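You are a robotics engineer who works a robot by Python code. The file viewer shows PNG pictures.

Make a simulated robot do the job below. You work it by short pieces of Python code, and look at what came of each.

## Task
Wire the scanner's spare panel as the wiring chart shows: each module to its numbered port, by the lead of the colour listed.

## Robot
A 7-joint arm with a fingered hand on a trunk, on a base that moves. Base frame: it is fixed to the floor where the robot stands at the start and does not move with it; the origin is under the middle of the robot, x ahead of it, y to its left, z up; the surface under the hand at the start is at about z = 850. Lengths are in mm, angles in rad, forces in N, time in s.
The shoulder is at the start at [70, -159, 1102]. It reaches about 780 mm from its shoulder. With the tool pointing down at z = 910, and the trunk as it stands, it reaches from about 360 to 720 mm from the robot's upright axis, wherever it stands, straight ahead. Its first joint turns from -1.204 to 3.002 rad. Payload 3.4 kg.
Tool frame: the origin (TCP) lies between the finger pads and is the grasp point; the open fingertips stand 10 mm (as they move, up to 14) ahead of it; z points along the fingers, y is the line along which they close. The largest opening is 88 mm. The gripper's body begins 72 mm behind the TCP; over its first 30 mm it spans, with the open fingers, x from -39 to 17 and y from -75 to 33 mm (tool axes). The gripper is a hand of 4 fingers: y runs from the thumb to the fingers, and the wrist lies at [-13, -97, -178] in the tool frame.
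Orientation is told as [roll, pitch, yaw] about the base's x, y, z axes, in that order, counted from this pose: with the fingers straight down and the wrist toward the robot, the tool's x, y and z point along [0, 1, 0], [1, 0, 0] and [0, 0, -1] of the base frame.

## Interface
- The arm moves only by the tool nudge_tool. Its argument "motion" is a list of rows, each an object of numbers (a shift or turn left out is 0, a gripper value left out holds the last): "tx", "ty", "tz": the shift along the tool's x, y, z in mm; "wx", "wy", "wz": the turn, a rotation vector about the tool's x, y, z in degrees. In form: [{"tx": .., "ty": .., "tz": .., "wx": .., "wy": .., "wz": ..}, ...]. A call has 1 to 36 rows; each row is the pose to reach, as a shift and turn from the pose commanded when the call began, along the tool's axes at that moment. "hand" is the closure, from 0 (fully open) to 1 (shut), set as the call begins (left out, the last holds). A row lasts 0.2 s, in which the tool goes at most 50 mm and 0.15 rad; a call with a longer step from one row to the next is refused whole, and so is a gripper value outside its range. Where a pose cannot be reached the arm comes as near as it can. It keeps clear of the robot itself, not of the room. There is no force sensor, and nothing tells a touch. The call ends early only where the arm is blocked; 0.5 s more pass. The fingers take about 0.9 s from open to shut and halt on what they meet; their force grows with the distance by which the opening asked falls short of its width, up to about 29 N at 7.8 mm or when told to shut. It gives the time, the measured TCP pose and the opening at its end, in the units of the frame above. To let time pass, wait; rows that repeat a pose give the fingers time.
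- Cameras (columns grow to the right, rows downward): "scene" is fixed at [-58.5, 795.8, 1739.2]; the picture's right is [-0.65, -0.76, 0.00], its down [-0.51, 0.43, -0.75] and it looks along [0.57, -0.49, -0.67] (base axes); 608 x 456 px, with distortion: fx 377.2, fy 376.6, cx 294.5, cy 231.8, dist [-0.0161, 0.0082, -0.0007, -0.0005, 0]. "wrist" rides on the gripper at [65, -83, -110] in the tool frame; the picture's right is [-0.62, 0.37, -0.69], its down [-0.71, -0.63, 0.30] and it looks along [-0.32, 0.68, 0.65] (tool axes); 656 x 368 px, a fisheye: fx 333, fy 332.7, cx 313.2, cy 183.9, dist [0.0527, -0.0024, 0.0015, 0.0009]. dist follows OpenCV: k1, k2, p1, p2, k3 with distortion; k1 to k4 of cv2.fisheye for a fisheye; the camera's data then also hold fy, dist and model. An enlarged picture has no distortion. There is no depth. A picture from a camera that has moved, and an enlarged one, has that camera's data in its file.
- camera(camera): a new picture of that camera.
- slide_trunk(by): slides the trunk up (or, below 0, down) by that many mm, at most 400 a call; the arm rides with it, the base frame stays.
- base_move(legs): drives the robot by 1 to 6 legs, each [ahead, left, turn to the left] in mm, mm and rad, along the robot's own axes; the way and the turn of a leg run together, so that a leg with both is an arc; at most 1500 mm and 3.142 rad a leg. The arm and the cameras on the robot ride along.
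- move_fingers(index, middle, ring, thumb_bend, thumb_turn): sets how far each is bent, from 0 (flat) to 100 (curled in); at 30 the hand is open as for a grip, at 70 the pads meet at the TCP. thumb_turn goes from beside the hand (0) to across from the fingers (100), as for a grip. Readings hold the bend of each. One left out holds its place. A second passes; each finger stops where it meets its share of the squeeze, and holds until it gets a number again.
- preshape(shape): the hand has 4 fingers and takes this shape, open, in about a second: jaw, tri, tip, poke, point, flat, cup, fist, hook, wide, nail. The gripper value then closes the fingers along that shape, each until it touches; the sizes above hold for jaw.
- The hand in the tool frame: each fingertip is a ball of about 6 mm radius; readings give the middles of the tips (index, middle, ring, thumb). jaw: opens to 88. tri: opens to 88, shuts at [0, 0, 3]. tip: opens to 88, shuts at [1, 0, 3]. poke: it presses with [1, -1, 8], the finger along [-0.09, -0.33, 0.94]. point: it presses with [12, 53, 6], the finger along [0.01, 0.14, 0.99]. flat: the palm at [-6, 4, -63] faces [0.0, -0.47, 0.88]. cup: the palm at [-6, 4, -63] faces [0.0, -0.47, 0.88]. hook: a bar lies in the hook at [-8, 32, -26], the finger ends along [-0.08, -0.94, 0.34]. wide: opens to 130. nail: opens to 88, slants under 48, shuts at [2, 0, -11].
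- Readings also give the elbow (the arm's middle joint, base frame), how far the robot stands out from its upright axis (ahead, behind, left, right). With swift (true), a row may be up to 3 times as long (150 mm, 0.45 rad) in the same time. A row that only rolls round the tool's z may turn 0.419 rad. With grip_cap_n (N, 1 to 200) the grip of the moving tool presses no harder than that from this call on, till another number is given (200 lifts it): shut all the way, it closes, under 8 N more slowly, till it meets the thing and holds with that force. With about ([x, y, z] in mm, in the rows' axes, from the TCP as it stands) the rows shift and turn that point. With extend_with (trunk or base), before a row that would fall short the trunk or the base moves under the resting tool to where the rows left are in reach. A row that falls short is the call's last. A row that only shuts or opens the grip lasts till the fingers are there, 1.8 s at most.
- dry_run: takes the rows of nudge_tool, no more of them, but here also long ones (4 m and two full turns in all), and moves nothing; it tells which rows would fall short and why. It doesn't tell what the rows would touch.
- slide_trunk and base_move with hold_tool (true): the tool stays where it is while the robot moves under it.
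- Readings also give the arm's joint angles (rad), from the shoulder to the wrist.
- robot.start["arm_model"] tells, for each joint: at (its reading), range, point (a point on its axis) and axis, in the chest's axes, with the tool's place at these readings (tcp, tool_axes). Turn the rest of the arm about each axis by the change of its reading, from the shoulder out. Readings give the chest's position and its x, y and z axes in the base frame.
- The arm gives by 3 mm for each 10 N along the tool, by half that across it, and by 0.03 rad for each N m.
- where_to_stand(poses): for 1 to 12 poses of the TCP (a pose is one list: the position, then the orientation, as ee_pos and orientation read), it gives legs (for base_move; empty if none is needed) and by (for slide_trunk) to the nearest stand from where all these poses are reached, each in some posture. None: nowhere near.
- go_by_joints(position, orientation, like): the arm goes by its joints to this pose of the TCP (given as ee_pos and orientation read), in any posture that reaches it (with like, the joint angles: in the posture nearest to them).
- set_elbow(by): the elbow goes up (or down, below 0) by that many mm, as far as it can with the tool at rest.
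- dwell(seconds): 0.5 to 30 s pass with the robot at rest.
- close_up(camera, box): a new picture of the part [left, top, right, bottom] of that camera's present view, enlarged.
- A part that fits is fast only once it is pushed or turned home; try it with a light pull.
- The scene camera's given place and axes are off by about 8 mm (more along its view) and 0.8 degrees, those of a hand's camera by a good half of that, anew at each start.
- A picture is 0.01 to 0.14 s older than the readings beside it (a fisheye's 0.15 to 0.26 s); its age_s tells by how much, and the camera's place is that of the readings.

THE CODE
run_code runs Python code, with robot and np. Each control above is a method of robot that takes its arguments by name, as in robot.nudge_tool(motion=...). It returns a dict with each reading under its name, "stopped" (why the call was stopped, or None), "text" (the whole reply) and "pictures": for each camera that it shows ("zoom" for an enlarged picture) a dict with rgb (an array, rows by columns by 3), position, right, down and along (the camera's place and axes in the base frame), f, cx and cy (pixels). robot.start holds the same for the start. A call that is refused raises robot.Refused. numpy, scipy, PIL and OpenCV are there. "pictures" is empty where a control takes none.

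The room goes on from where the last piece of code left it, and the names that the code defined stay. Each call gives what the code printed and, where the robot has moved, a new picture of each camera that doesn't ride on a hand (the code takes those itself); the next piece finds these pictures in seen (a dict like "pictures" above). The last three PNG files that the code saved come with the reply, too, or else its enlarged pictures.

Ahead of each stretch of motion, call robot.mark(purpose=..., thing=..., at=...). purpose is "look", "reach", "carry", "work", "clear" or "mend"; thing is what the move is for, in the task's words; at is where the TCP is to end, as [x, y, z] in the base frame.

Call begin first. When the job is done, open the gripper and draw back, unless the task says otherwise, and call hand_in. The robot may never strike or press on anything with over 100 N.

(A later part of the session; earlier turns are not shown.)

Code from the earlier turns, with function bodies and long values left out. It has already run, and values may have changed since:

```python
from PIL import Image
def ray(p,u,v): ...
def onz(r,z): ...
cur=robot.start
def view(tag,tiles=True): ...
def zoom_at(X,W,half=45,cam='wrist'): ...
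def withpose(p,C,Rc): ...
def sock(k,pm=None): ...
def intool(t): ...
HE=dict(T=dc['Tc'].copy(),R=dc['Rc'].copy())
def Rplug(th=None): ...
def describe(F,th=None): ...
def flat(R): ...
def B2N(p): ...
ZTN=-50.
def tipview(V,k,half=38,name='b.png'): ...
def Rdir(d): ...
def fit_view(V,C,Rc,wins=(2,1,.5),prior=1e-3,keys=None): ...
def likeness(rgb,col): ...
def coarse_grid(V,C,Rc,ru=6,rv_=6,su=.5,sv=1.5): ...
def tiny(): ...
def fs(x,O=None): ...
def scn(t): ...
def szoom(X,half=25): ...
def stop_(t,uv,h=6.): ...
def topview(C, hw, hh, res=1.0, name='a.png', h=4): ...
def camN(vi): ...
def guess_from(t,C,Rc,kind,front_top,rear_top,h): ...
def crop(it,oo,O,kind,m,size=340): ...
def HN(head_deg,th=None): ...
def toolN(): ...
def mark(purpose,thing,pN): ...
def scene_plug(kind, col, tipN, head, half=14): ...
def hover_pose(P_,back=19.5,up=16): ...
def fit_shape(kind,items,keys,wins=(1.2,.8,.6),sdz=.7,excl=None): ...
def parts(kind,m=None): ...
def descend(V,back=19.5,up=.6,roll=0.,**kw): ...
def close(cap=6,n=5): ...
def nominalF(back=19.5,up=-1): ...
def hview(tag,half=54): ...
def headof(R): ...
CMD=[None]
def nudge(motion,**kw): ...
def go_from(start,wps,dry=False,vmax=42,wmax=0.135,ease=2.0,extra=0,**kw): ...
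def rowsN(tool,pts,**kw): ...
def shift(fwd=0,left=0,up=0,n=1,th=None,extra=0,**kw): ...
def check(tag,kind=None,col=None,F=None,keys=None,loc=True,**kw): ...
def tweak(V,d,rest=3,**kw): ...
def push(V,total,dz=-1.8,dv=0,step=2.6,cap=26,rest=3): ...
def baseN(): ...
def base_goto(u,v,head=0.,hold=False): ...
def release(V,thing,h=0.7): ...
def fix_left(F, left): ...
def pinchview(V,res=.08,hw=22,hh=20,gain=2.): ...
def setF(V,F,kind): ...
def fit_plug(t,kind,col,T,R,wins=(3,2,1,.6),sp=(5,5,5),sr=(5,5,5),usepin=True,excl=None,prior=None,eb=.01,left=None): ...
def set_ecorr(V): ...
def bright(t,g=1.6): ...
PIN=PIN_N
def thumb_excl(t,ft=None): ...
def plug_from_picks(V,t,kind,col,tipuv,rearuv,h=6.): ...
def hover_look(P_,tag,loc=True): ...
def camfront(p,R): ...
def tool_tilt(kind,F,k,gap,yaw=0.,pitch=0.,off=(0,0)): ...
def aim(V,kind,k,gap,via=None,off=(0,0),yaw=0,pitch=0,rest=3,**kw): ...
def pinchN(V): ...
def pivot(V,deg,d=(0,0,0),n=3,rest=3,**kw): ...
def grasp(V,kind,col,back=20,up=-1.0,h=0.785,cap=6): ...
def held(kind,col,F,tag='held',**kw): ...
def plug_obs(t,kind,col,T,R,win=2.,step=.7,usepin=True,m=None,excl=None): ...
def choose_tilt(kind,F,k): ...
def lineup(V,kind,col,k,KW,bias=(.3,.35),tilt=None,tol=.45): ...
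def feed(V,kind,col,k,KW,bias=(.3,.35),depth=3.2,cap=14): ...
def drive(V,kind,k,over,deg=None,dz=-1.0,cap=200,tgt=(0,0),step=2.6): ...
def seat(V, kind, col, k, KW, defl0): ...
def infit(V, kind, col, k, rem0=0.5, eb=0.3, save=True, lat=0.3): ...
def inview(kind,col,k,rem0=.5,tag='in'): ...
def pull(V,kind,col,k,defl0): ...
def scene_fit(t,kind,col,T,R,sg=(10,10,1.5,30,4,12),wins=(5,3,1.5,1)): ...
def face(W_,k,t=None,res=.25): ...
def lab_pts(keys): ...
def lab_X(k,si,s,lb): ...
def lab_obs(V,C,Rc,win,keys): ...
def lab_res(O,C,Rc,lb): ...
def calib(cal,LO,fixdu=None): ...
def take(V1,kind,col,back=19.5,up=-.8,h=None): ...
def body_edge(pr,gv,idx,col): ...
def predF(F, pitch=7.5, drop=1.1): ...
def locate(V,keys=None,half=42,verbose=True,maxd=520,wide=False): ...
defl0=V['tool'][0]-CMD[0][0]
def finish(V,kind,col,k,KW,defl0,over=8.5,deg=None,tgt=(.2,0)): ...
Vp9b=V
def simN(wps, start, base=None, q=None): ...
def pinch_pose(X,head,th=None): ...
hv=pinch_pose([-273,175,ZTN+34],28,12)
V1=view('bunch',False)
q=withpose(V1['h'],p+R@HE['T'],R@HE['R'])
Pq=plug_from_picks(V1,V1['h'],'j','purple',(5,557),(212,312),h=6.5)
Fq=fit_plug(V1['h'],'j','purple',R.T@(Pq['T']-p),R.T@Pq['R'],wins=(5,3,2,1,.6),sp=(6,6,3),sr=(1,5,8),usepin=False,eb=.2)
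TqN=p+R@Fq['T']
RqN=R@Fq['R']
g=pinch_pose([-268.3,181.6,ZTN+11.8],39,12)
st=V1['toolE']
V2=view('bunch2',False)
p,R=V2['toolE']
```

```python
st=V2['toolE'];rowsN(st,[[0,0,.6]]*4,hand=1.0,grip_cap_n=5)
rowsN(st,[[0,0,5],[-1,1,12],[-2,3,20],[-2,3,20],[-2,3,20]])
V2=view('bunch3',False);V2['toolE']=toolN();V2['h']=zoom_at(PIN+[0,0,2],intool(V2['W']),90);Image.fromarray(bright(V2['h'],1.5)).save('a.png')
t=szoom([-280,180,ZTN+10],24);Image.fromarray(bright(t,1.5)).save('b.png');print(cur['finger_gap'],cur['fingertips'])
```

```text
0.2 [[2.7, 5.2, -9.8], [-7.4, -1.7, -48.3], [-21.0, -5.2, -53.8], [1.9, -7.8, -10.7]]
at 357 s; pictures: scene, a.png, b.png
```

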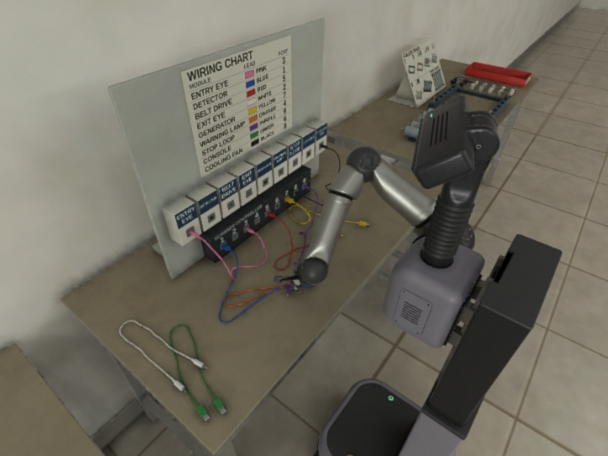

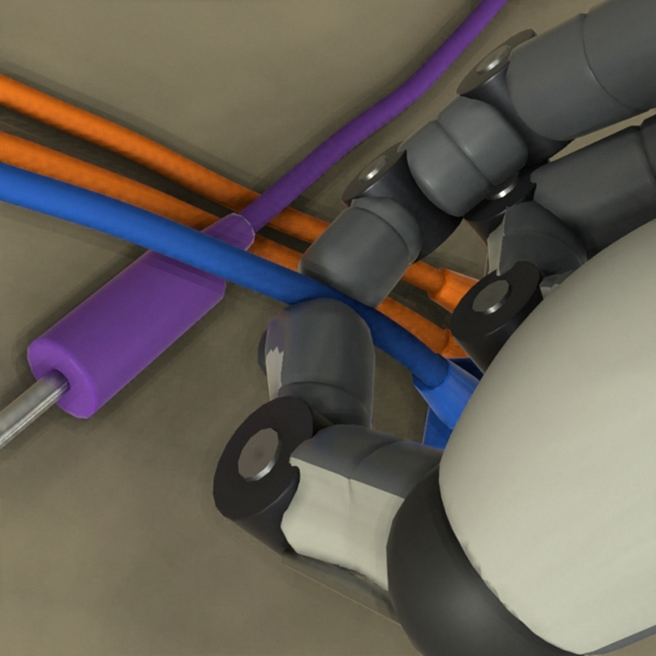

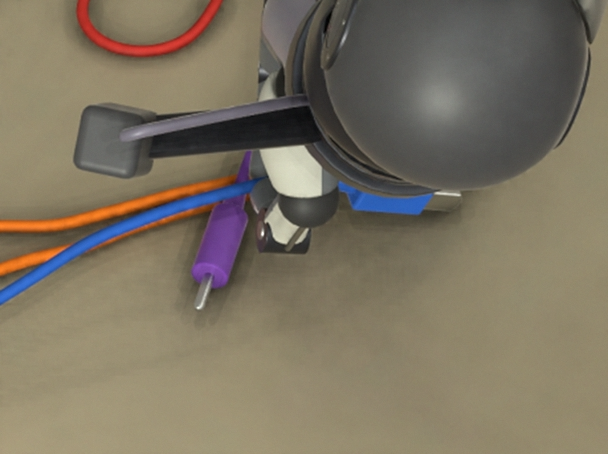

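```python
st=toolN();wps=[pinch_pose([-282,215,ZTN+42],32,12),pinch_pose([-298,268,ZTN+30],20,12),pinch_pose([-298,274,ZTN+8],18,12)]
q=simN(wps,st);print(q.min(0),q.max(0))
mark('mend','blue lead',wps[-1][0]);go_from(st,wps,vmax=20,extra=1)
mark('clear','blue lead',wps[-1][0]+[0,0,20]);shift(0,0,0,hand=.76,extra=1)
Pq=dict(T=TqN.copy(),R=flat(RqN),kind='j',col='purple');hv=hover_pose(Pq,19.5,17);st=toolN()
wps=[(st[0]+[0,0,22],st[1]),pinch_pose([-275,225,ZTN+45],65,21),hv];q=simN(wps,st);print(q.min(0),q.max(0))
mark('reach','purple lead',hv[0]);go_from(st,wps,vmax=30,wmax=.145,extra=4)
V1=hover_look(Pq,'pu3');topview([-260,220],230,160,.5,'b.png',h=5);Image.fromarray(np.asarray(V1['W']['rgb']).astype(np.uint8)).save('c.png')
```

```text
[ 1.87 -0.34  0.99  1.59  1.48  1.4  -0.18  0.  ] [ 2.12 -0.05  1.11  2.02  1.67  1.65  0.01  0.  ]
9 rows t 359.4 q [ 1.9  -0.36  1.09  1.59  1.67  1.62  0.01]
[ 1.9  -0.33  0.79  1.62  0.48  0.43 -0.96  0.  ] [2.06 0.58 1.15 2.3  1.66 1.66 0.01 0.  ]
19 rows t 365.2 q [ 2.08  0.48  0.7   2.19  0.37  0.39 -0.74]
front from pinch (fwd,left,up) [ 14.14   0.24 -16.5 ] axis at pinch [ -0.67 -16.21] yaw 3.7 pitch(up) -1.2 roll -0.3 n 144 rms 0.17 sd [0.04 0.21 0.34]
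plug by readings [-266.88  212.96  -43.96] expected [-269.38  216.71  -44.09]
at 365 s; pictures: scene, a.png, b.png, c.png
```

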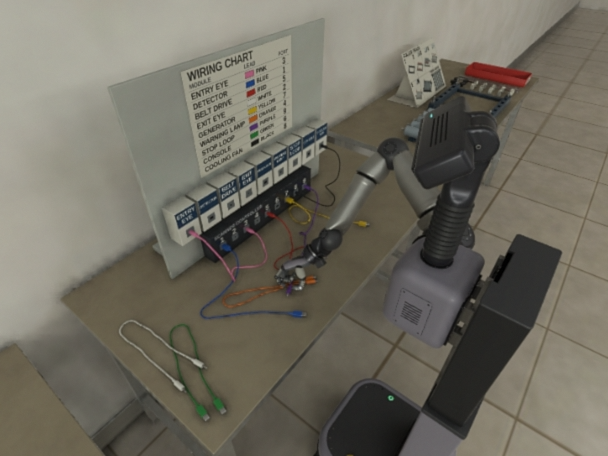

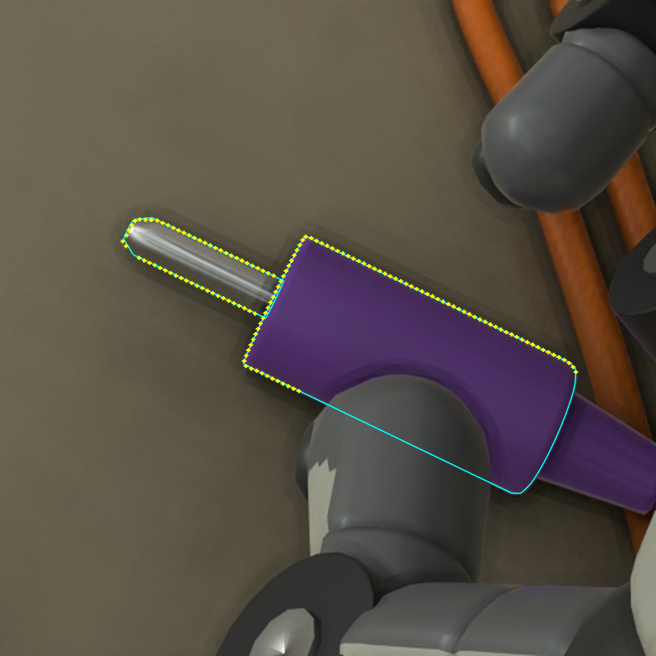

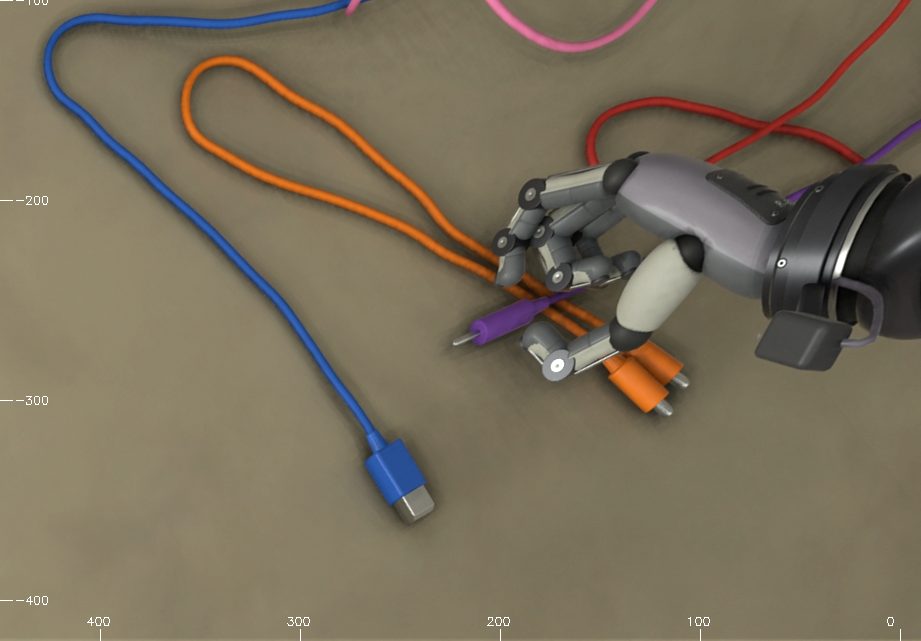

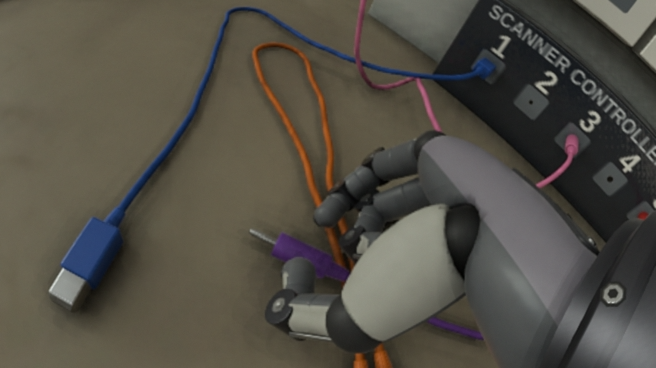

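```python
p,R=V1['toolE'];q=withpose(V1['h'],p+R@HE['T'],R@HE['R']);T=p+R@V1['F']['T'];Rp=flat(R@V1['F']['R'])
P_=np.array([Rp.T@(onz(ray(q,*uv),T[2]-3.8)-T) for uv in((478,20),(500,75),(562,230),(597,340),(645,520))]);print(P_)
for back in (14,16,18,20):
    for lat in (13,14,15.5):
        I=np.array([-back,-lat]);d=min(np.linalg.norm(a+(b-a)*s-I) for a,b in zip(P_[:-1,:2],P_[1:,:2]) for s in np.linspace(0,1,30));print(back,lat,round(d,1),end=' | ')
    print()
tiny()
```

```text
[[ -5.74 -42.33  -3.8 ]
 [-10.13 -36.98  -3.8 ]
 [-21.62 -22.98  -3.8 ]
 [-28.27 -13.46  -3.8 ]
 [-37.36   1.07  -3.8 ]]
14 13 12.0 | 14 14 11.4 | 14 15.5 10.5 | 
16 13 10.3 | 16 14 9.7 | 16 15.5 8.9 | 
18 13 8.7 | 18 14 8.1 | 18 15.5 7.2 | 
20 13 7.0 | 20 14 6.5 | 20 15.5 5.6 |
at 365 s; pictures: a.png
```

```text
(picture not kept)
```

```python
V2=take(V1,'j','purple',back=18,up=-1.1,h=.81)
```

```text
5 rows t 366.4 q [ 2.02  0.51  0.7   2.14  0.28  0.32 -0.78]
front from pinch (fwd,left,up) [17.37  1.07 -0.55] axis at pinch [1.07 0.02] yaw 0.0 pitch(up) -1.9 roll 0.0 n 153 rms 0.22 sd [0.03 0.18 0.26]
gap 8.2 [2.7, 8.6, -10.4] [1.9, -11.6, -12.2] read-cmd [1.44 0.21 0.21]
at 368 s; pictures: scene, a.png
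```

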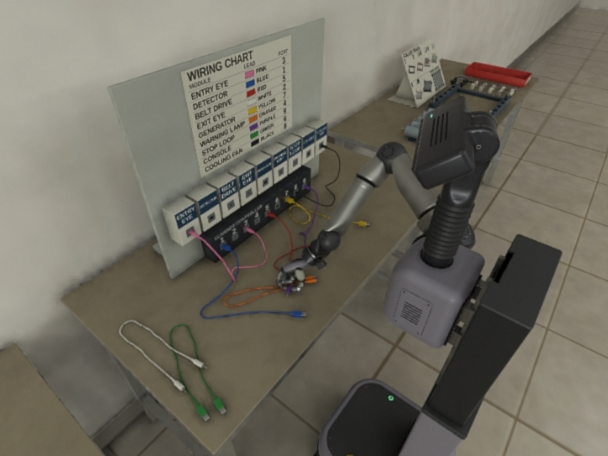

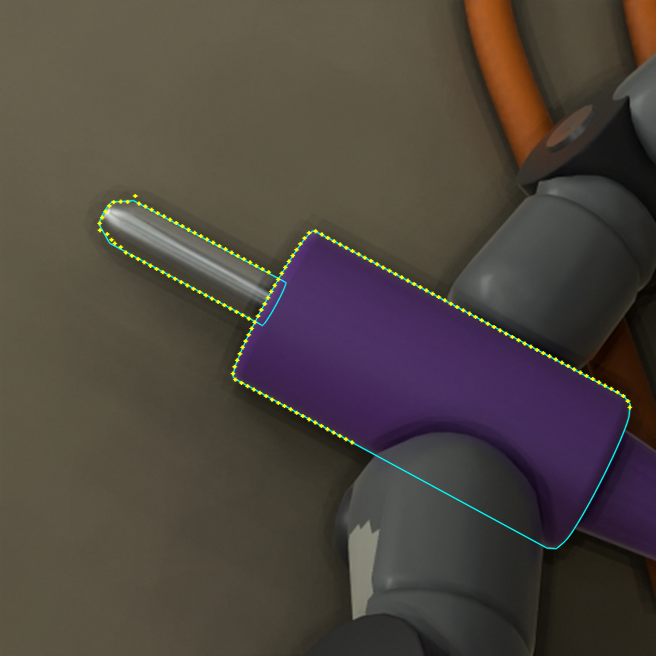

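```python
KW=dict(sr=(3,8,8),eb=.3);st=toolN();CMD[0]=st;F=predF(V2['F'],8);tg=tool_tilt('j',F,'m7',9,2,4.5)
wps=[(st[0]+[2,-5,25],st[1]),([-225,110,65],HN(88)),([-165,-60,125],HN(32)),(tg[0]+[-35,6,3],HN(5,32)),tg]
q=simN(wps,st);print(q.min(0),q.max(0))
mark('carry','purple lead',tg[0]);go_from(st,wps,extra=4,wmax=.145,vmax=36,grip_cap_n=10)
V=check('m','j','purple',F,wins=(5,3,2,1,.6),**KW);tipview(V,'m7');pass
```

```text
[ 2.05  0.52  0.39  1.35  0.31  0.3  -0.86  0.  ] [ 2.81  0.94  0.78  2.35  1.36  1.34 -0.65  0.  ]
22 rows t 373.0 q [ 2.39  0.29  0.22  1.34  1.85  0.98 -0.84]
plates {'m6': 33, 'm7': 32, 'm8': 40, 'm9': 36, 'p7': 14, 'p8': 26, 'p9': 26} sd [0.01 0.03 0.04] cam u -24.7
panel n 206 rms 0.27  tool [ -34.28 -161.49  117.14] true-cmd [ 2.86  1.32 -3.15] [-0.04  0.18  0.05] ee-true [1.02 2.01 0.44]
front from pinch (fwd,left,up) [17.33  2.66  0.58] axis at pinch [ 1.39 -0.72] yaw 4.2 pitch(up) 4.3 roll -0.4 n 161 rms 0.30 sd [0.03 0.19 0.29]
 -> m7 tip [-6.33  2.84 -4.35] front [-20.06   1.46  -4.5 ] yaw,pitch [5.71 0.61] roll -0.1 gap 6.6
at 373 s; pictures: scene, a.png, b.png
```

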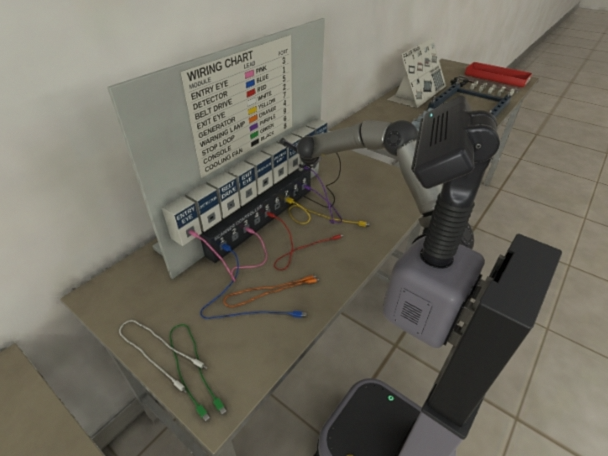

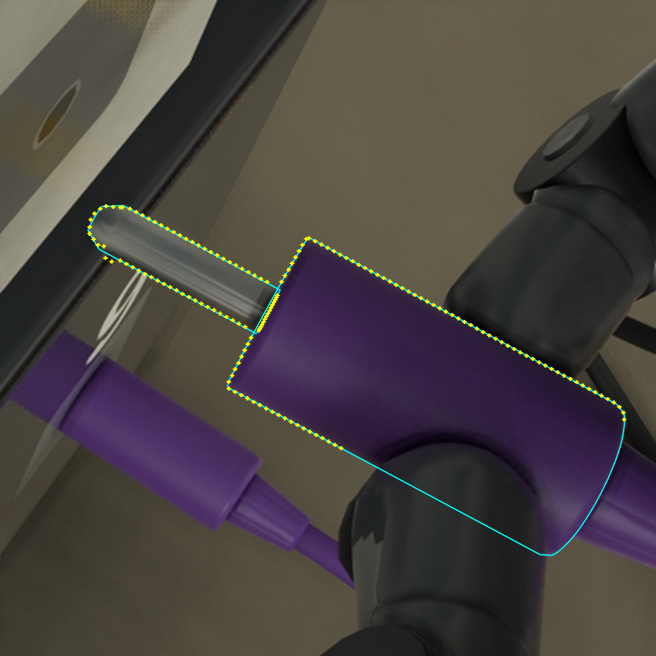

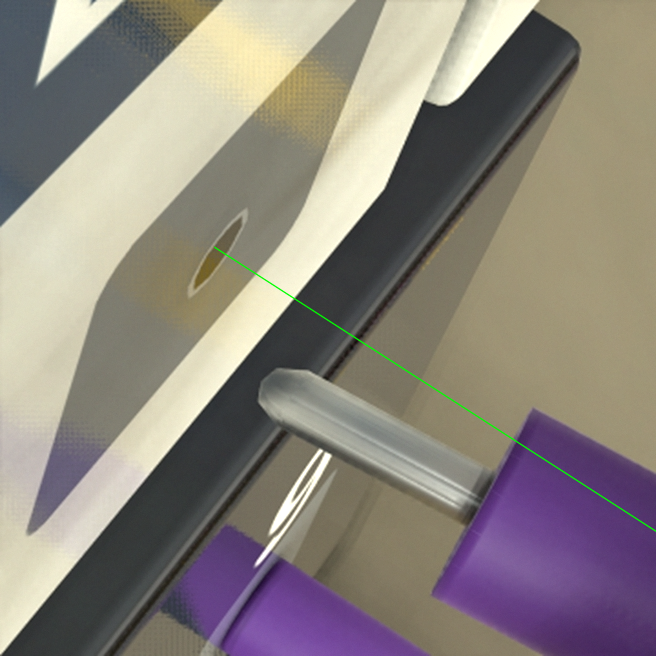

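```python
def mtilt(kind,F,k,camu=-17):
    for s in np.arange(0,7.1,.5):
        y,pt=min(.6*s,3),s;p,R=tool_tilt(kind,F,k,2.4,y,pt)
        if (p+R@HE['T'])[0]<camu: break
    return y,pt
def line_feed(V,kind,col,k,KW,bias=(-.1,-.1),tilt=None,depth=4.4,cap=12,tol=.7):
    global defl0
    y,pt=tilt or (mtilt(kind,V['F'],k) if k[0]=='m' else choose_tilt(kind,V['F'],k));print('tilt',y,pt)
    mark('work',col+' lead',sock(k)+[-15,0,-9.5])
    g=-(V['tip']-sock(k))[0];aim(V,kind,k,2.5,via=min(5.2,g-.5) if g>4 else None,off=(bias[0],bias[1]+.15),yaw=y,pitch=pt,vmax=4)
    V=check('m',kind,col,V['F'],**KW)
    for i in range(3):
        defl0=V['tool'][0]-CMD[0][0];e=V['tip']-sock(k)-[0,*bias]
        if not V['ok'] or V['F']['n']<60: print('UNSURE');return V,False
        if np.hypot(e[1],e[2])<tol: return feed(V,kind,col,k,KW,bias=bias,depth=depth,cap=cap),True
        if i==2: break
        tweak(V,[np.clip(-2.0-e[0],-.8,.6),-e[1],-e[2]]);V=check('m',kind,col,V['F'],**KW)
    return V,False
V,ok=line_feed(V,'j','purple','m7',KW);tipview(V,'m7');print(ok)
```

```text
tilt 1.2 2.0
6 rows t 374.2 q [ 2.37  0.27  0.23  1.29  1.88  1.02 -0.79]
plates {'m6': 13, 'm7': 38, 'm8': 40, 'm9': 36, 'p7': 13, 'p8': 25, 'p9': 26} sd [0.02 0.09 0.07] cam u -17.6
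panel n 191 rms 0.22  tool [ -30.75 -162.2   120.82] true-cmd [ 2.57  1.32 -3.21] [0.18 0.36 0.14] ee-true [3.19 1.66 0.76]
front from pinch (fwd,left,up) [17.14  3.08  0.43] axis at pinch [ 1.43 -1.  ] yaw 5.5 pitch(up) 4.7 roll -0.5 n 159 rms 0.29 sd [0.03 0.21 0.31]
 -> m7 tip [-2.95  0.64 -0.11] front [-16.73   0.02  -0.66] yaw,pitch [2.6  2.28] roll 0.1 gap 6.6
plates {'m6': 11, 'm7': 35, 'm8': 40, 'm9': 36, 'p7': 14, 'p8': 24, 'p9': 25} sd [0.02 0.08 0.07] cam u -16.9
panel n 185 rms 0.15  tool [ -30.   -162.99  120.39] true-cmd [ 2.72  1.26 -3.65] [0.17 0.35 0.16] ee-true [1.47 2.13 1.39]
front from pinch (fwd,left,up) [17.26  2.3  -0.08] axis at pinch [ 1.   -1.34] yaw 4.3 pitch(up) 4.2 roll -0.4 n 161 rms 0.21 sd [0.03 0.19 0.28]
 -> m7 tip [-2.14 -1.21 -1.19] front [-15.93  -1.56  -1.6 ] yaw,pitch [1.42 1.71] roll 0.1 gap 6.7
plates {'m6': 12, 'm7': 35, 'm8': 40, 'm9': 36, 'p7': 15, 'p8': 24, 'p9': 24} sd [0.02 0.09 0.07] cam u -16.3
panel n 186 rms 0.15  tool [ -29.42 -162.06  122.06] true-cmd [ 3.16  1.08 -3.07] [0.17 0.36 0.17] ee-true [1.65 1.46 1.12]
front from pinch (fwd,left,up) [17.25  2.31 -0.04] axis at pinch [ 0.96 -1.38] yaw 4.5 pitch(up) 4.5 roll -0.4 n 159 rms 0.21 sd [0.03 0.19 0.29]
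 -> m7 tip [-1.57 -0.23  0.6 ] front [-15.36  -0.61   0.11] yaw,pitch [1.59 2.  ] roll 0.1 gap 6.7
False
at 376 s; pictures: scene, a.png, b.png
```

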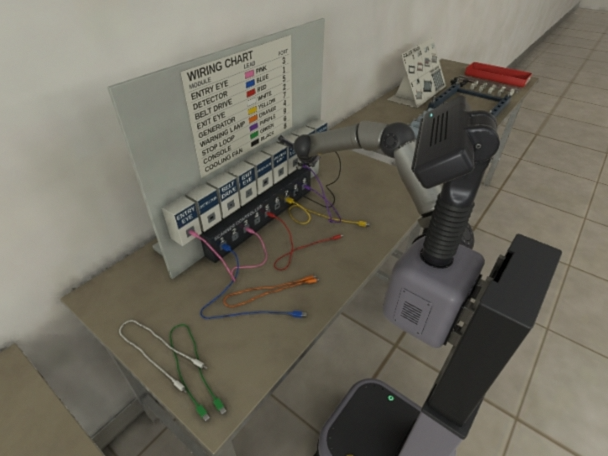

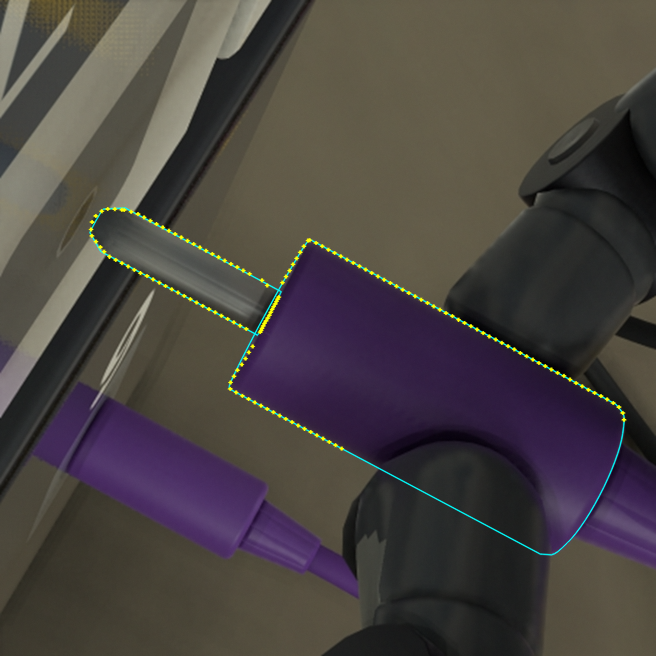

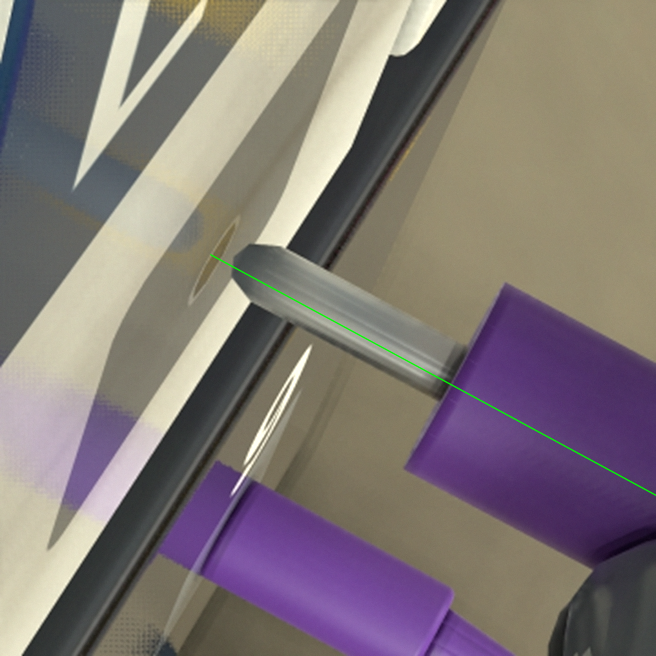

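```python
V=feed(V,'j','purple','m7',KW,bias=(-.1,.15),depth=4.4,cap=12)
V,ok=finish(V,'j','purple','m7',KW,defl0,over=8.5);tipview(V,'m7');pass
```

```text
plates {'m7': 34, 'm8': 40, 'm9': 30, 'p7': 16, 'p8': 18, 'p9': 19} sd [0.02 0.15 0.09] cam u -11.3
panel n 157 rms 0.21  tool [ -24.48 -161.99  121.03] true-cmd [ 2.13  1.05 -3.5 ] [0.17 0.36 0.13] ee-true [2.12 0.99 0.85]
front from pinch (fwd,left,up) [16.53  2.14 -0.35] axis at pinch [ 1.16 -1.12] yaw 3.4 pitch(up) 2.7 roll -0.4 n 134 rms 0.23 sd [0.04 0.26 0.39]
 -> m7 tip [ 2.65 -0.56 -1.16] front [-11.15  -0.68  -1.2 ] yaw,pitch [0.5  0.19] roll 0.1 gap 6.7
pinch [-27.74  -0.83  -1.26] camfront 2.0
pivot 7.8 push 19.7
plates {'m7': 26, 'm8': 40, 'm9': 36, 'p8': 18, 'p9': 17} sd [0.03 0.14 0.26] cam u -13.4
panel n 136 rms 0.20  tool [  -9.64 -162.04  122.74] true-cmd [-3.99  0.08 -2.71] [-0.2   0.3  -0.24] ee-true [1.08 1.93 3.24]
in in-socket fit: front [-0.25 -0.3  -0.17] yaw,pitch [ 1.56 -0.96] n 80 rms 0.48 eb -0.51 fwd 14.2
defl [-7.15 -1.    0.36] 3.8 camfront -0.9
at 381 s; pictures: scene, a.png, b.png
```

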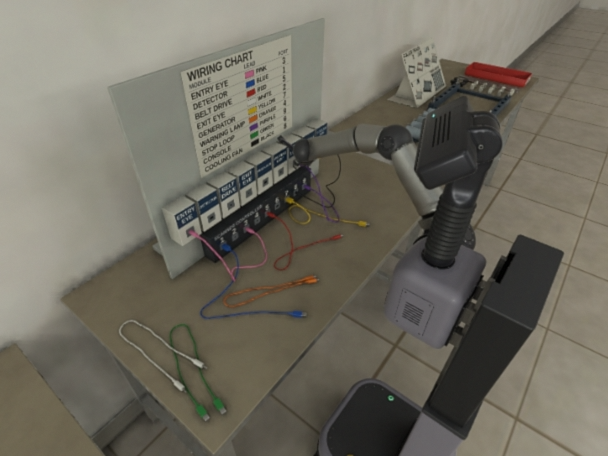

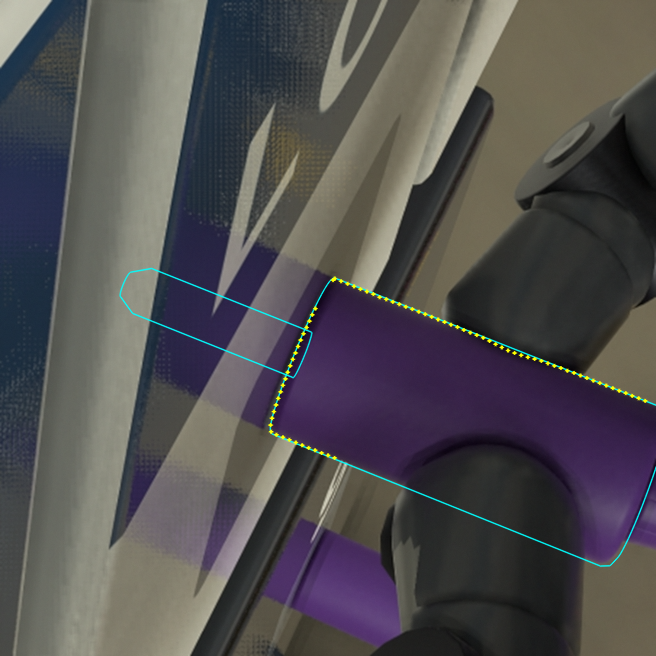

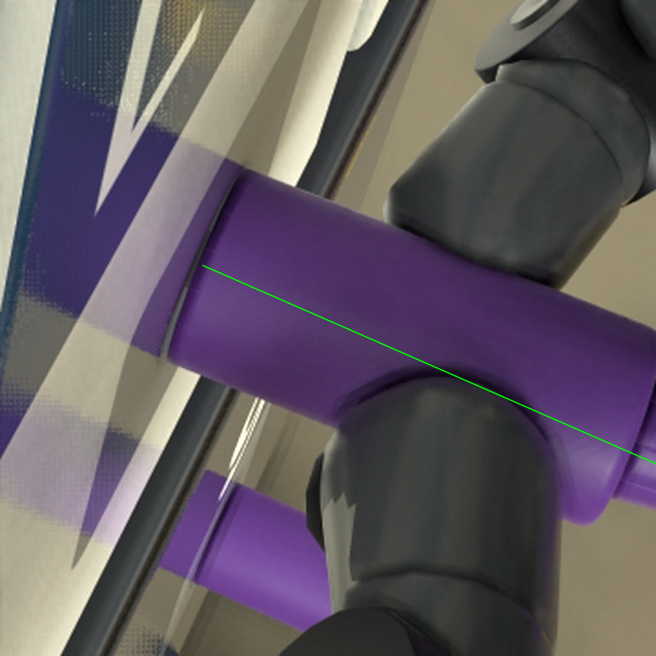

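```python
V=pull(V,'j','purple','m7',defl0);Vm7=V;tipview(V,'m7',name='a.png')
topview([-220,60],380,200,.7,'b.png',h=4)
t=szoom([-285,140,ZTN+6],16);Image.fromarray(bright(t,1.5)).save('c.png')
```

```text
plates {'m7': 32, 'm8': 40, 'm9': 36, 'p7': 7, 'p8': 25, 'p9': 23} sd [0.03 0.1  0.13] cam u -16.2
panel n 163 rms 0.15  tool [ -12.48 -162.04  122.66] true-cmd [ 2.31  1.12 -3.1 ] [-0.04  0.41 -0.13] ee-true [1.59 1.96 2.62]
pull in-socket fit: front [-0.21 -0.24 -0.25] yaw,pitch [ 1.47 -0.25] n 92 rms 0.21 eb -0.47 fwd 17.0
after pull: gap 0.21 defl [-0.85  0.04 -0.03]
at 383 s; pictures: scene, a.png, b.png, c.png
```

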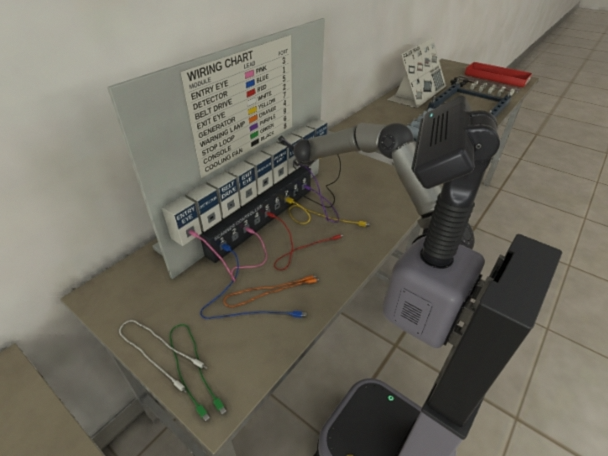

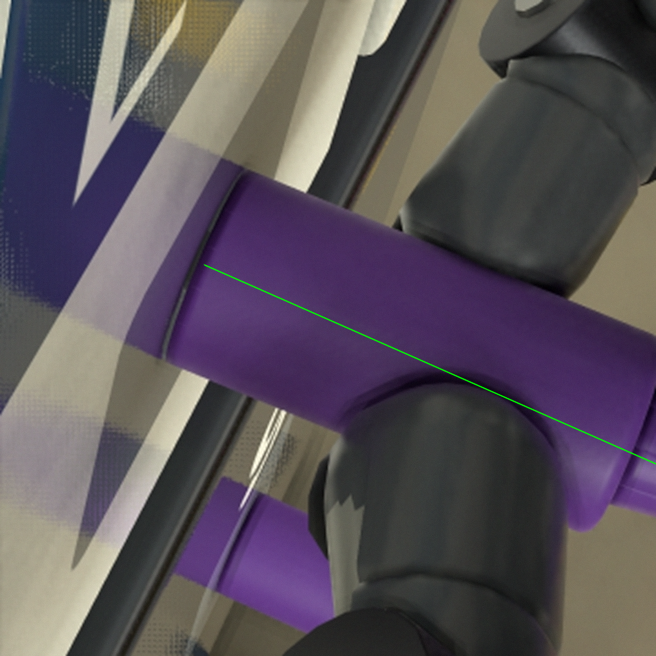

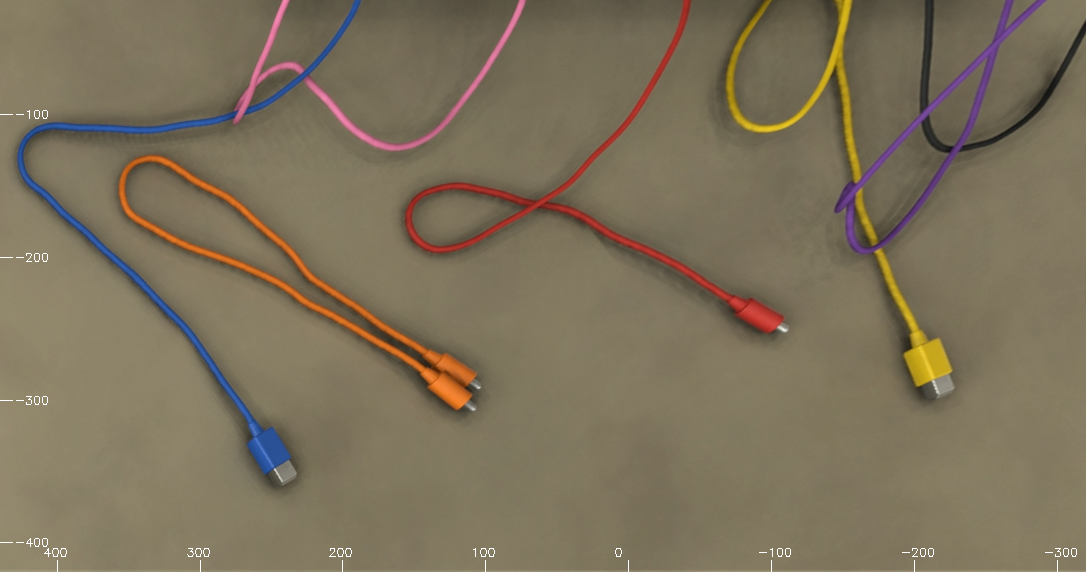

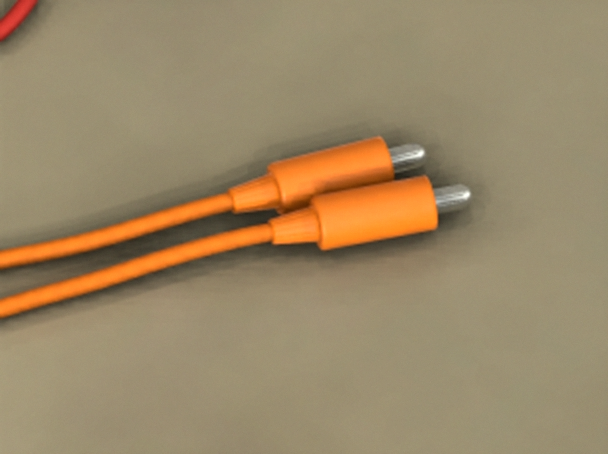

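```python
rowsN(Vm7['tool'],[[-1,0,0],[-2.2,0,0]]+[[-2.2,0,0]]*3);V=inview('j','purple','m7',tag='pull');print('defl',V['tool'][0]-CMD[0][0]-defl0);Vm7=V
def pull(V,kind,col,k,defl0):
    e=V['tool'][0]-CMD[0][0]-defl0;b=e+[-4.0,0,0];n=4
    pts=[b*j/n for j in range(1,n+1)];rowsN(V['tool'],pts+[pts[-1]]*3)
    V=inview(kind,col,k,tag='pull');print('after pull: gap %.2f'%-(V['front']-sock(k))[0],'defl',V['tool'][0]-CMD[0][0]-defl0);return V
Po=scene_plug('b','orange',(-304,109),233);Image.fromarray(Po['im']).save('b.png')
```

```text
plates {'m7': 33, 'm8': 40, 'm9': 36, 'p7': 7, 'p8': 25, 'p9': 24} sd [0.03 0.1  0.13] cam u -16.0
panel n 165 rms 0.17  tool [ -12.24 -161.51  122.57] true-cmd [ 4.75  1.66 -3.18] [-0.03  0.44 -0.  ] ee-true [1.01 1.79 2.41]
pull in-socket fit: front [-0.2  -0.08 -0.33] yaw,pitch [0.3  0.54] n 93 rms 0.20 eb -0.43 fwd 16.7
defl [ 1.59  0.58 -0.11]
orange front [-302.36  116.88  -44.  ] head -128.3 n 46
at 384 s; pictures: scene, a.png, b.png
```

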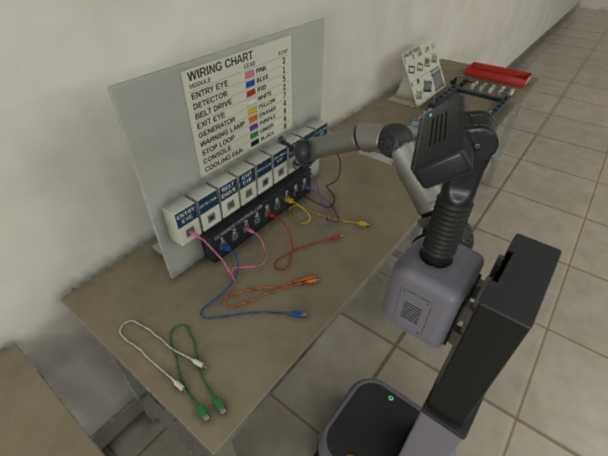

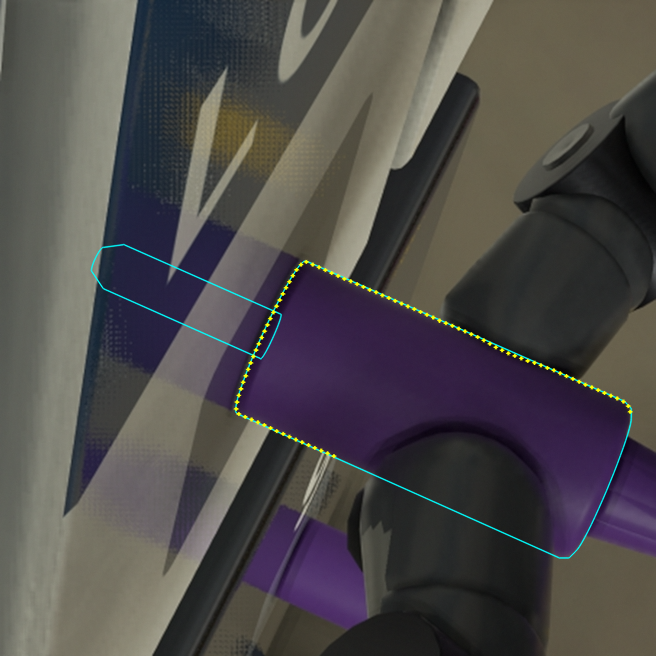

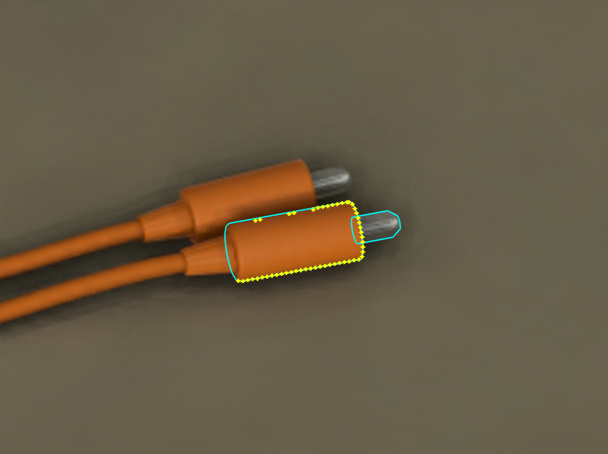

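```python
release(Vm7,'purple lead',0.68);set_ecorr(Vm7);st=Vm7['tool'];CMD[0]=st
hv=hover_pose(Po,12,23);hv=(hv[0]+Po['R'][:,1]*21,hv[1])
wps=[(st[0]+[-10,0,20],st[1]),([-125,-120,150],HN(-20)),([-240,20,80],HN(-85)),hv]
q=simN(wps,st);print(q.min(0),q.max(0))
mark('mend','orange lead',hv[0]);go_from(st,wps,extra=4,wmax=.145,vmax=45)
V1=view('or',False);V1['toolE']=toolN();p,R=V1['toolE'];V1['h']=zoom_at(R.T@(Po['T']-Po['R'][:,0]*10-p),intool(V1['W']),62)
F=fit_plug(V1['h'],'b','orange',R.T@(Po['T']-p),R.T@Po['R'],wins=(4,3,2,1,.6),sp=(4,4,1),sr=(1,1,6),usepin=True,eb=.3);describe(F);Image.fromarray(F['im']).save('a.png');V1['F']=F;print(p+R@F['T'],cur['fingertips'])
```

```text
[ 1.68  0.19  0.26  1.32  1.71  0.98 -0.62  0.  ] [2.55 0.36 1.12 1.67 2.52 1.91 1.68 0.  ]
23 rows t 390.3 q [1.89 0.18 0.79 1.35 2.75 1.52 1.5 ]
front from pinch (fwd,left,up) [  9.33 -17.44 -23.08] axis at pinch [-17.48 -23.12] yaw 0.3 pitch(up) 0.2 roll -0.0 n 121 rms 0.18 sd [0.05 0.37 0.52]
[-300.9   115.64  -45.19] [[0.5, 20.5, -10.7], [-7.8, -2.6, -40.0], [-20.6, -5.3, -46.4], [1.0, -20.7, -10.6]]
at 390 s; pictures: scene, a.png
```

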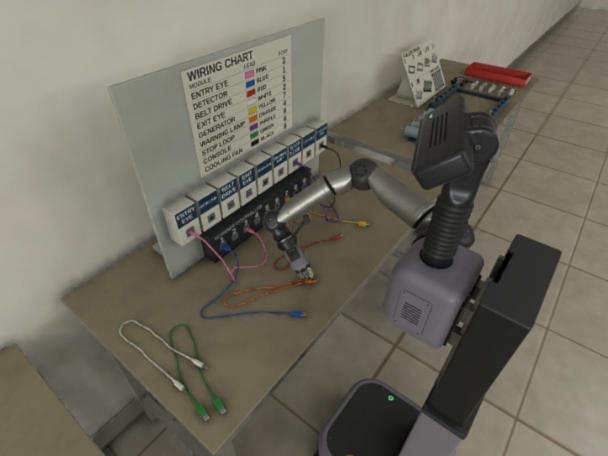

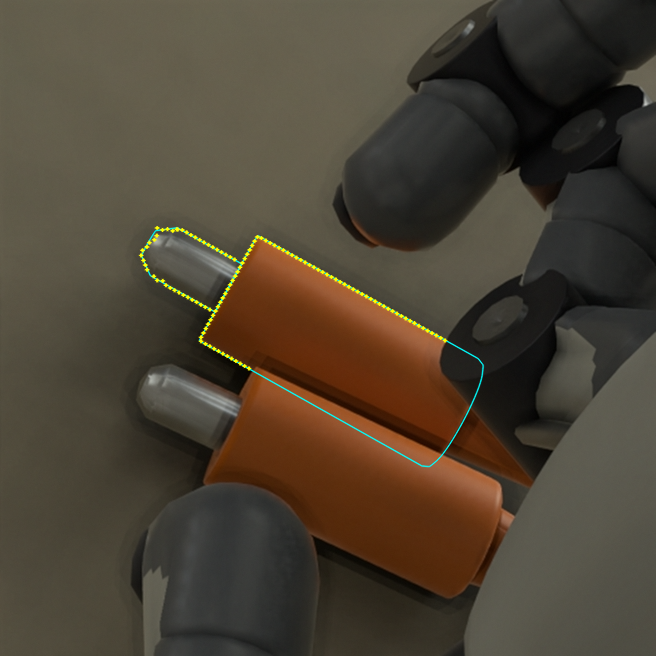

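```python
T=p+R@F['T'];Rp=flat(R@F['R']);I=np.array(cur['fingertips'][0]);d=Rp[:,0]
a=T+Rp@[-33,-1,9.2]-R@I;mark('mend','orange lead',a+d*41)
pts=[(a-p)*[.7,.7,.25],(a-p)*[1,1,.6],a-p]+[a-p+d*s for s in(3,9,17,25,33,39,41)]
Po2=dict(Po,T=T+d*39,R=Rp);hv=hover_pose(Po2,19.5,17);e=a-p+d*41
pts+=[e+[0,0,8]-d*1.5,(e+hv[0]-p)/2+[0,0,6],hv[0]-p]+[hv[0]-p]*4
rowsN((p,R),pts)
V1=hover_look(Po2,'or2');Image.fromarray(bright(zoom_at(PIN+Rplug()@[0,5,-17],intool(V1['W']),100),1.3)).save('b.png')
topview([-280,140],130,110,.35,'c.png',h=5);pass
```

```text
front from pinch (fwd,left,up) [ 15.48  -1.79 -18.04] axis at pinch [ -3.33 -18.15] yaw 5.7 pitch(up) 0.4 roll -0.1 n 146 rms 0.12 sd [0.03 0.21 0.35]
plug by readings [-324.8    87.87  -45.69] expected [-324.95   84.94  -45.19]
at 394 s; pictures: scene, a.png, b.png, c.png
```

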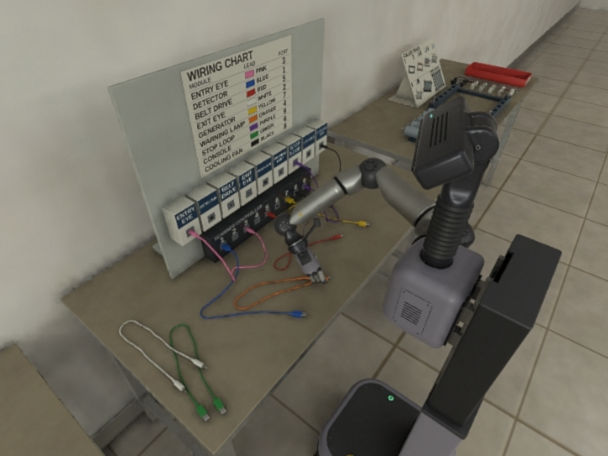

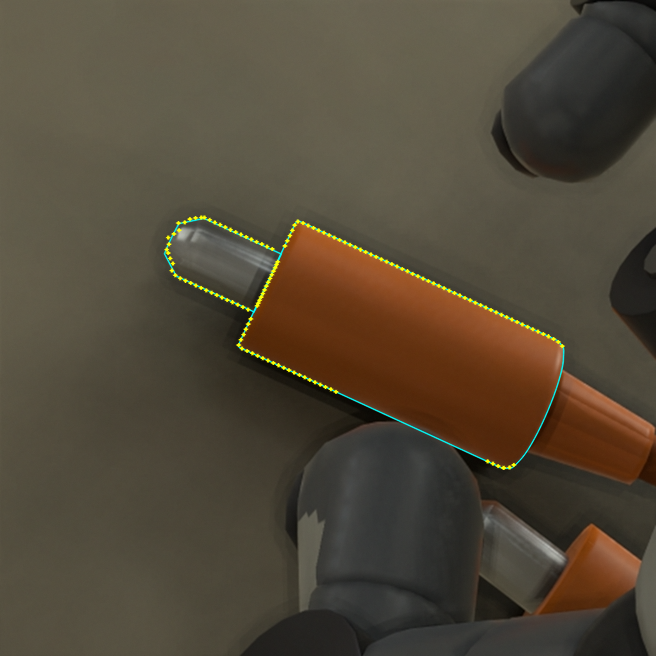

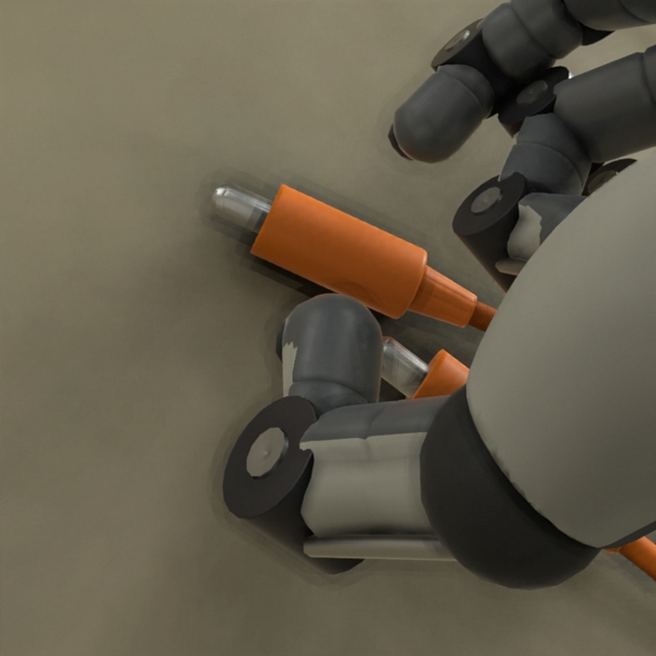

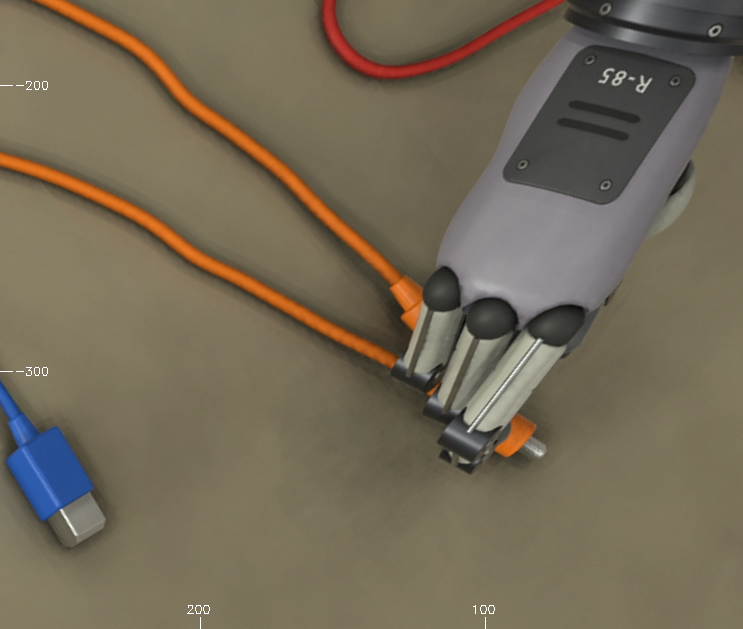

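```python
p,R=V1['toolE'];q=withpose(V1['h'],p+R@HE['T'],R@HE['R']);T=p+R@V1['F']['T'];Rp=flat(R@V1['F']['R'])
print([Rp.T@(onz(ray(q,*uv),T[2])-T) for uv in((478,520),(548,585))]);tiny()
```

```text
[array([-24.08,  12.15,  -0.  ]), array([-31.26,  14.82,  -0.  ])]
at 394 s; pictures: a.png
```

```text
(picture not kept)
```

```python
V2=take(V1,'b','orange',back=17.3,up=-1.0,h=.785)
```

```text
6 rows t 395.3 q [1.77 0.28 0.94 1.5  2.52 1.51 1.59]
front from pinch (fwd,left,up) [17.49  3.03  1.67] axis at pinch [2.19 1.28] yaw 2.8 pitch(up) 1.3 roll -0.0 n 140 rms 0.17 sd [0.03 0.19 0.28]
gap 9.1 [2.9, 8.2, -11.0] [3.9, -14.0, -12.2] read-cmd [-2.7  -1.3   0.83]
at 397 s; pictures: scene, a.png
```

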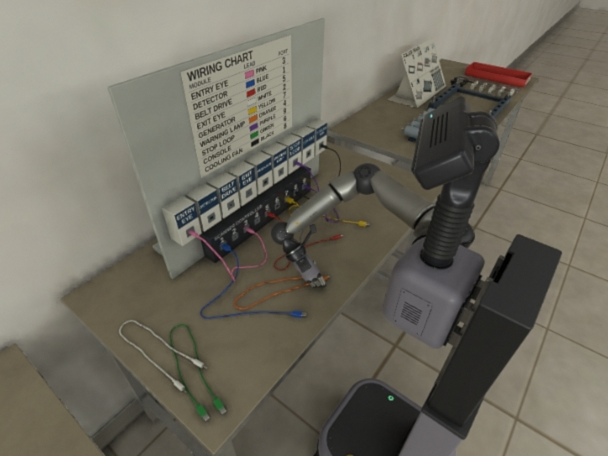

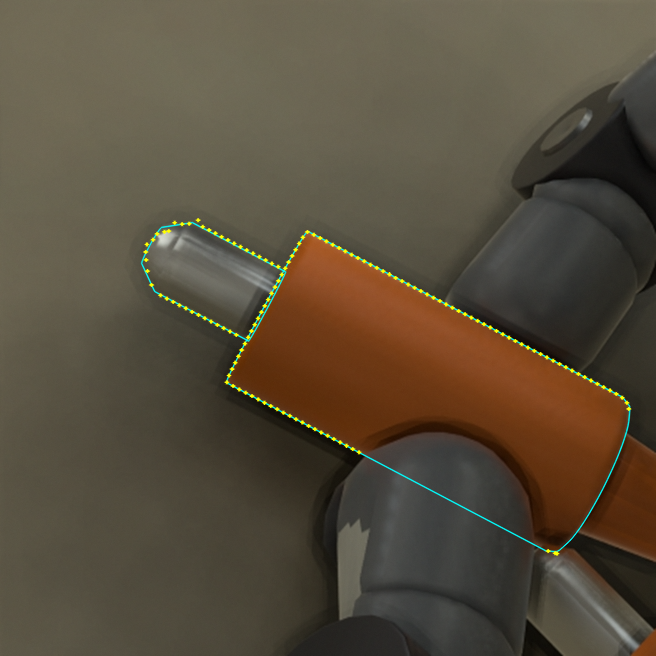

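```python
KW=dict(sr=(3,8,8),eb=.3);st=toolN();CMD[0]=st;F=predF(V2['F'],4);print(choose_tilt('b',F,'p4'));tg=tool_tilt('b',F,'p4',10,2,3)
wps=[(st[0]+[0,0,25],st[1]),([-245,75,20],HN(275)),([-120,54,12],HN(345,31)),(tg[0]+[-16,0,1],tg[1]),tg]
q=simN(wps,st);print(q.min(0),q.max(0),camfront(*tg))
mark('carry','orange lead',tg[0]);go_from(st,wps,extra=4,wmax=.145,vmax=36,grip_cap_n=10)
V=check('m','b','orange',F,wins=(5,3,2,1,.6),**KW);tipview(V,'p4');print(choose_tilt('b',V['F'],'p4'))
```

```text
(1.7999999999999998, 3)
[ 1.75  0.06  0.78  1.22  1.41  1.36 -0.32  0.  ] [2.04 0.34 1.12 1.53 2.48 1.97 1.65 0.  ] -16.63296806333292
23 rows t 402.0 q [ 1.94  0.02  0.68  1.21  1.54  1.28 -0.32]
panel n 139 rms 0.19  tool [-33.22  54.91 -14.56] true-cmd [ 0.23  3.66 -1.66] [-0.15  0.16  0.16] ee-true [0.2  1.61 2.04]
front from pinch (fwd,left,up) [18.28  1.14  0.95] axis at pinch [ 1.88 -1.14] yaw -2.3 pitch(up) 6.5 roll 0.3 n 143 rms 0.21 sd [0.03 0.19 0.28]
 -> p4 tip [-9.38  2.4  -2.22] front [-18.48   2.5   -3.07] yaw,pitch [-0.66  5.34] roll 0.1 gap 5.6
(2.4, 4)
at 402 s; pictures: scene, a.png, b.png
```

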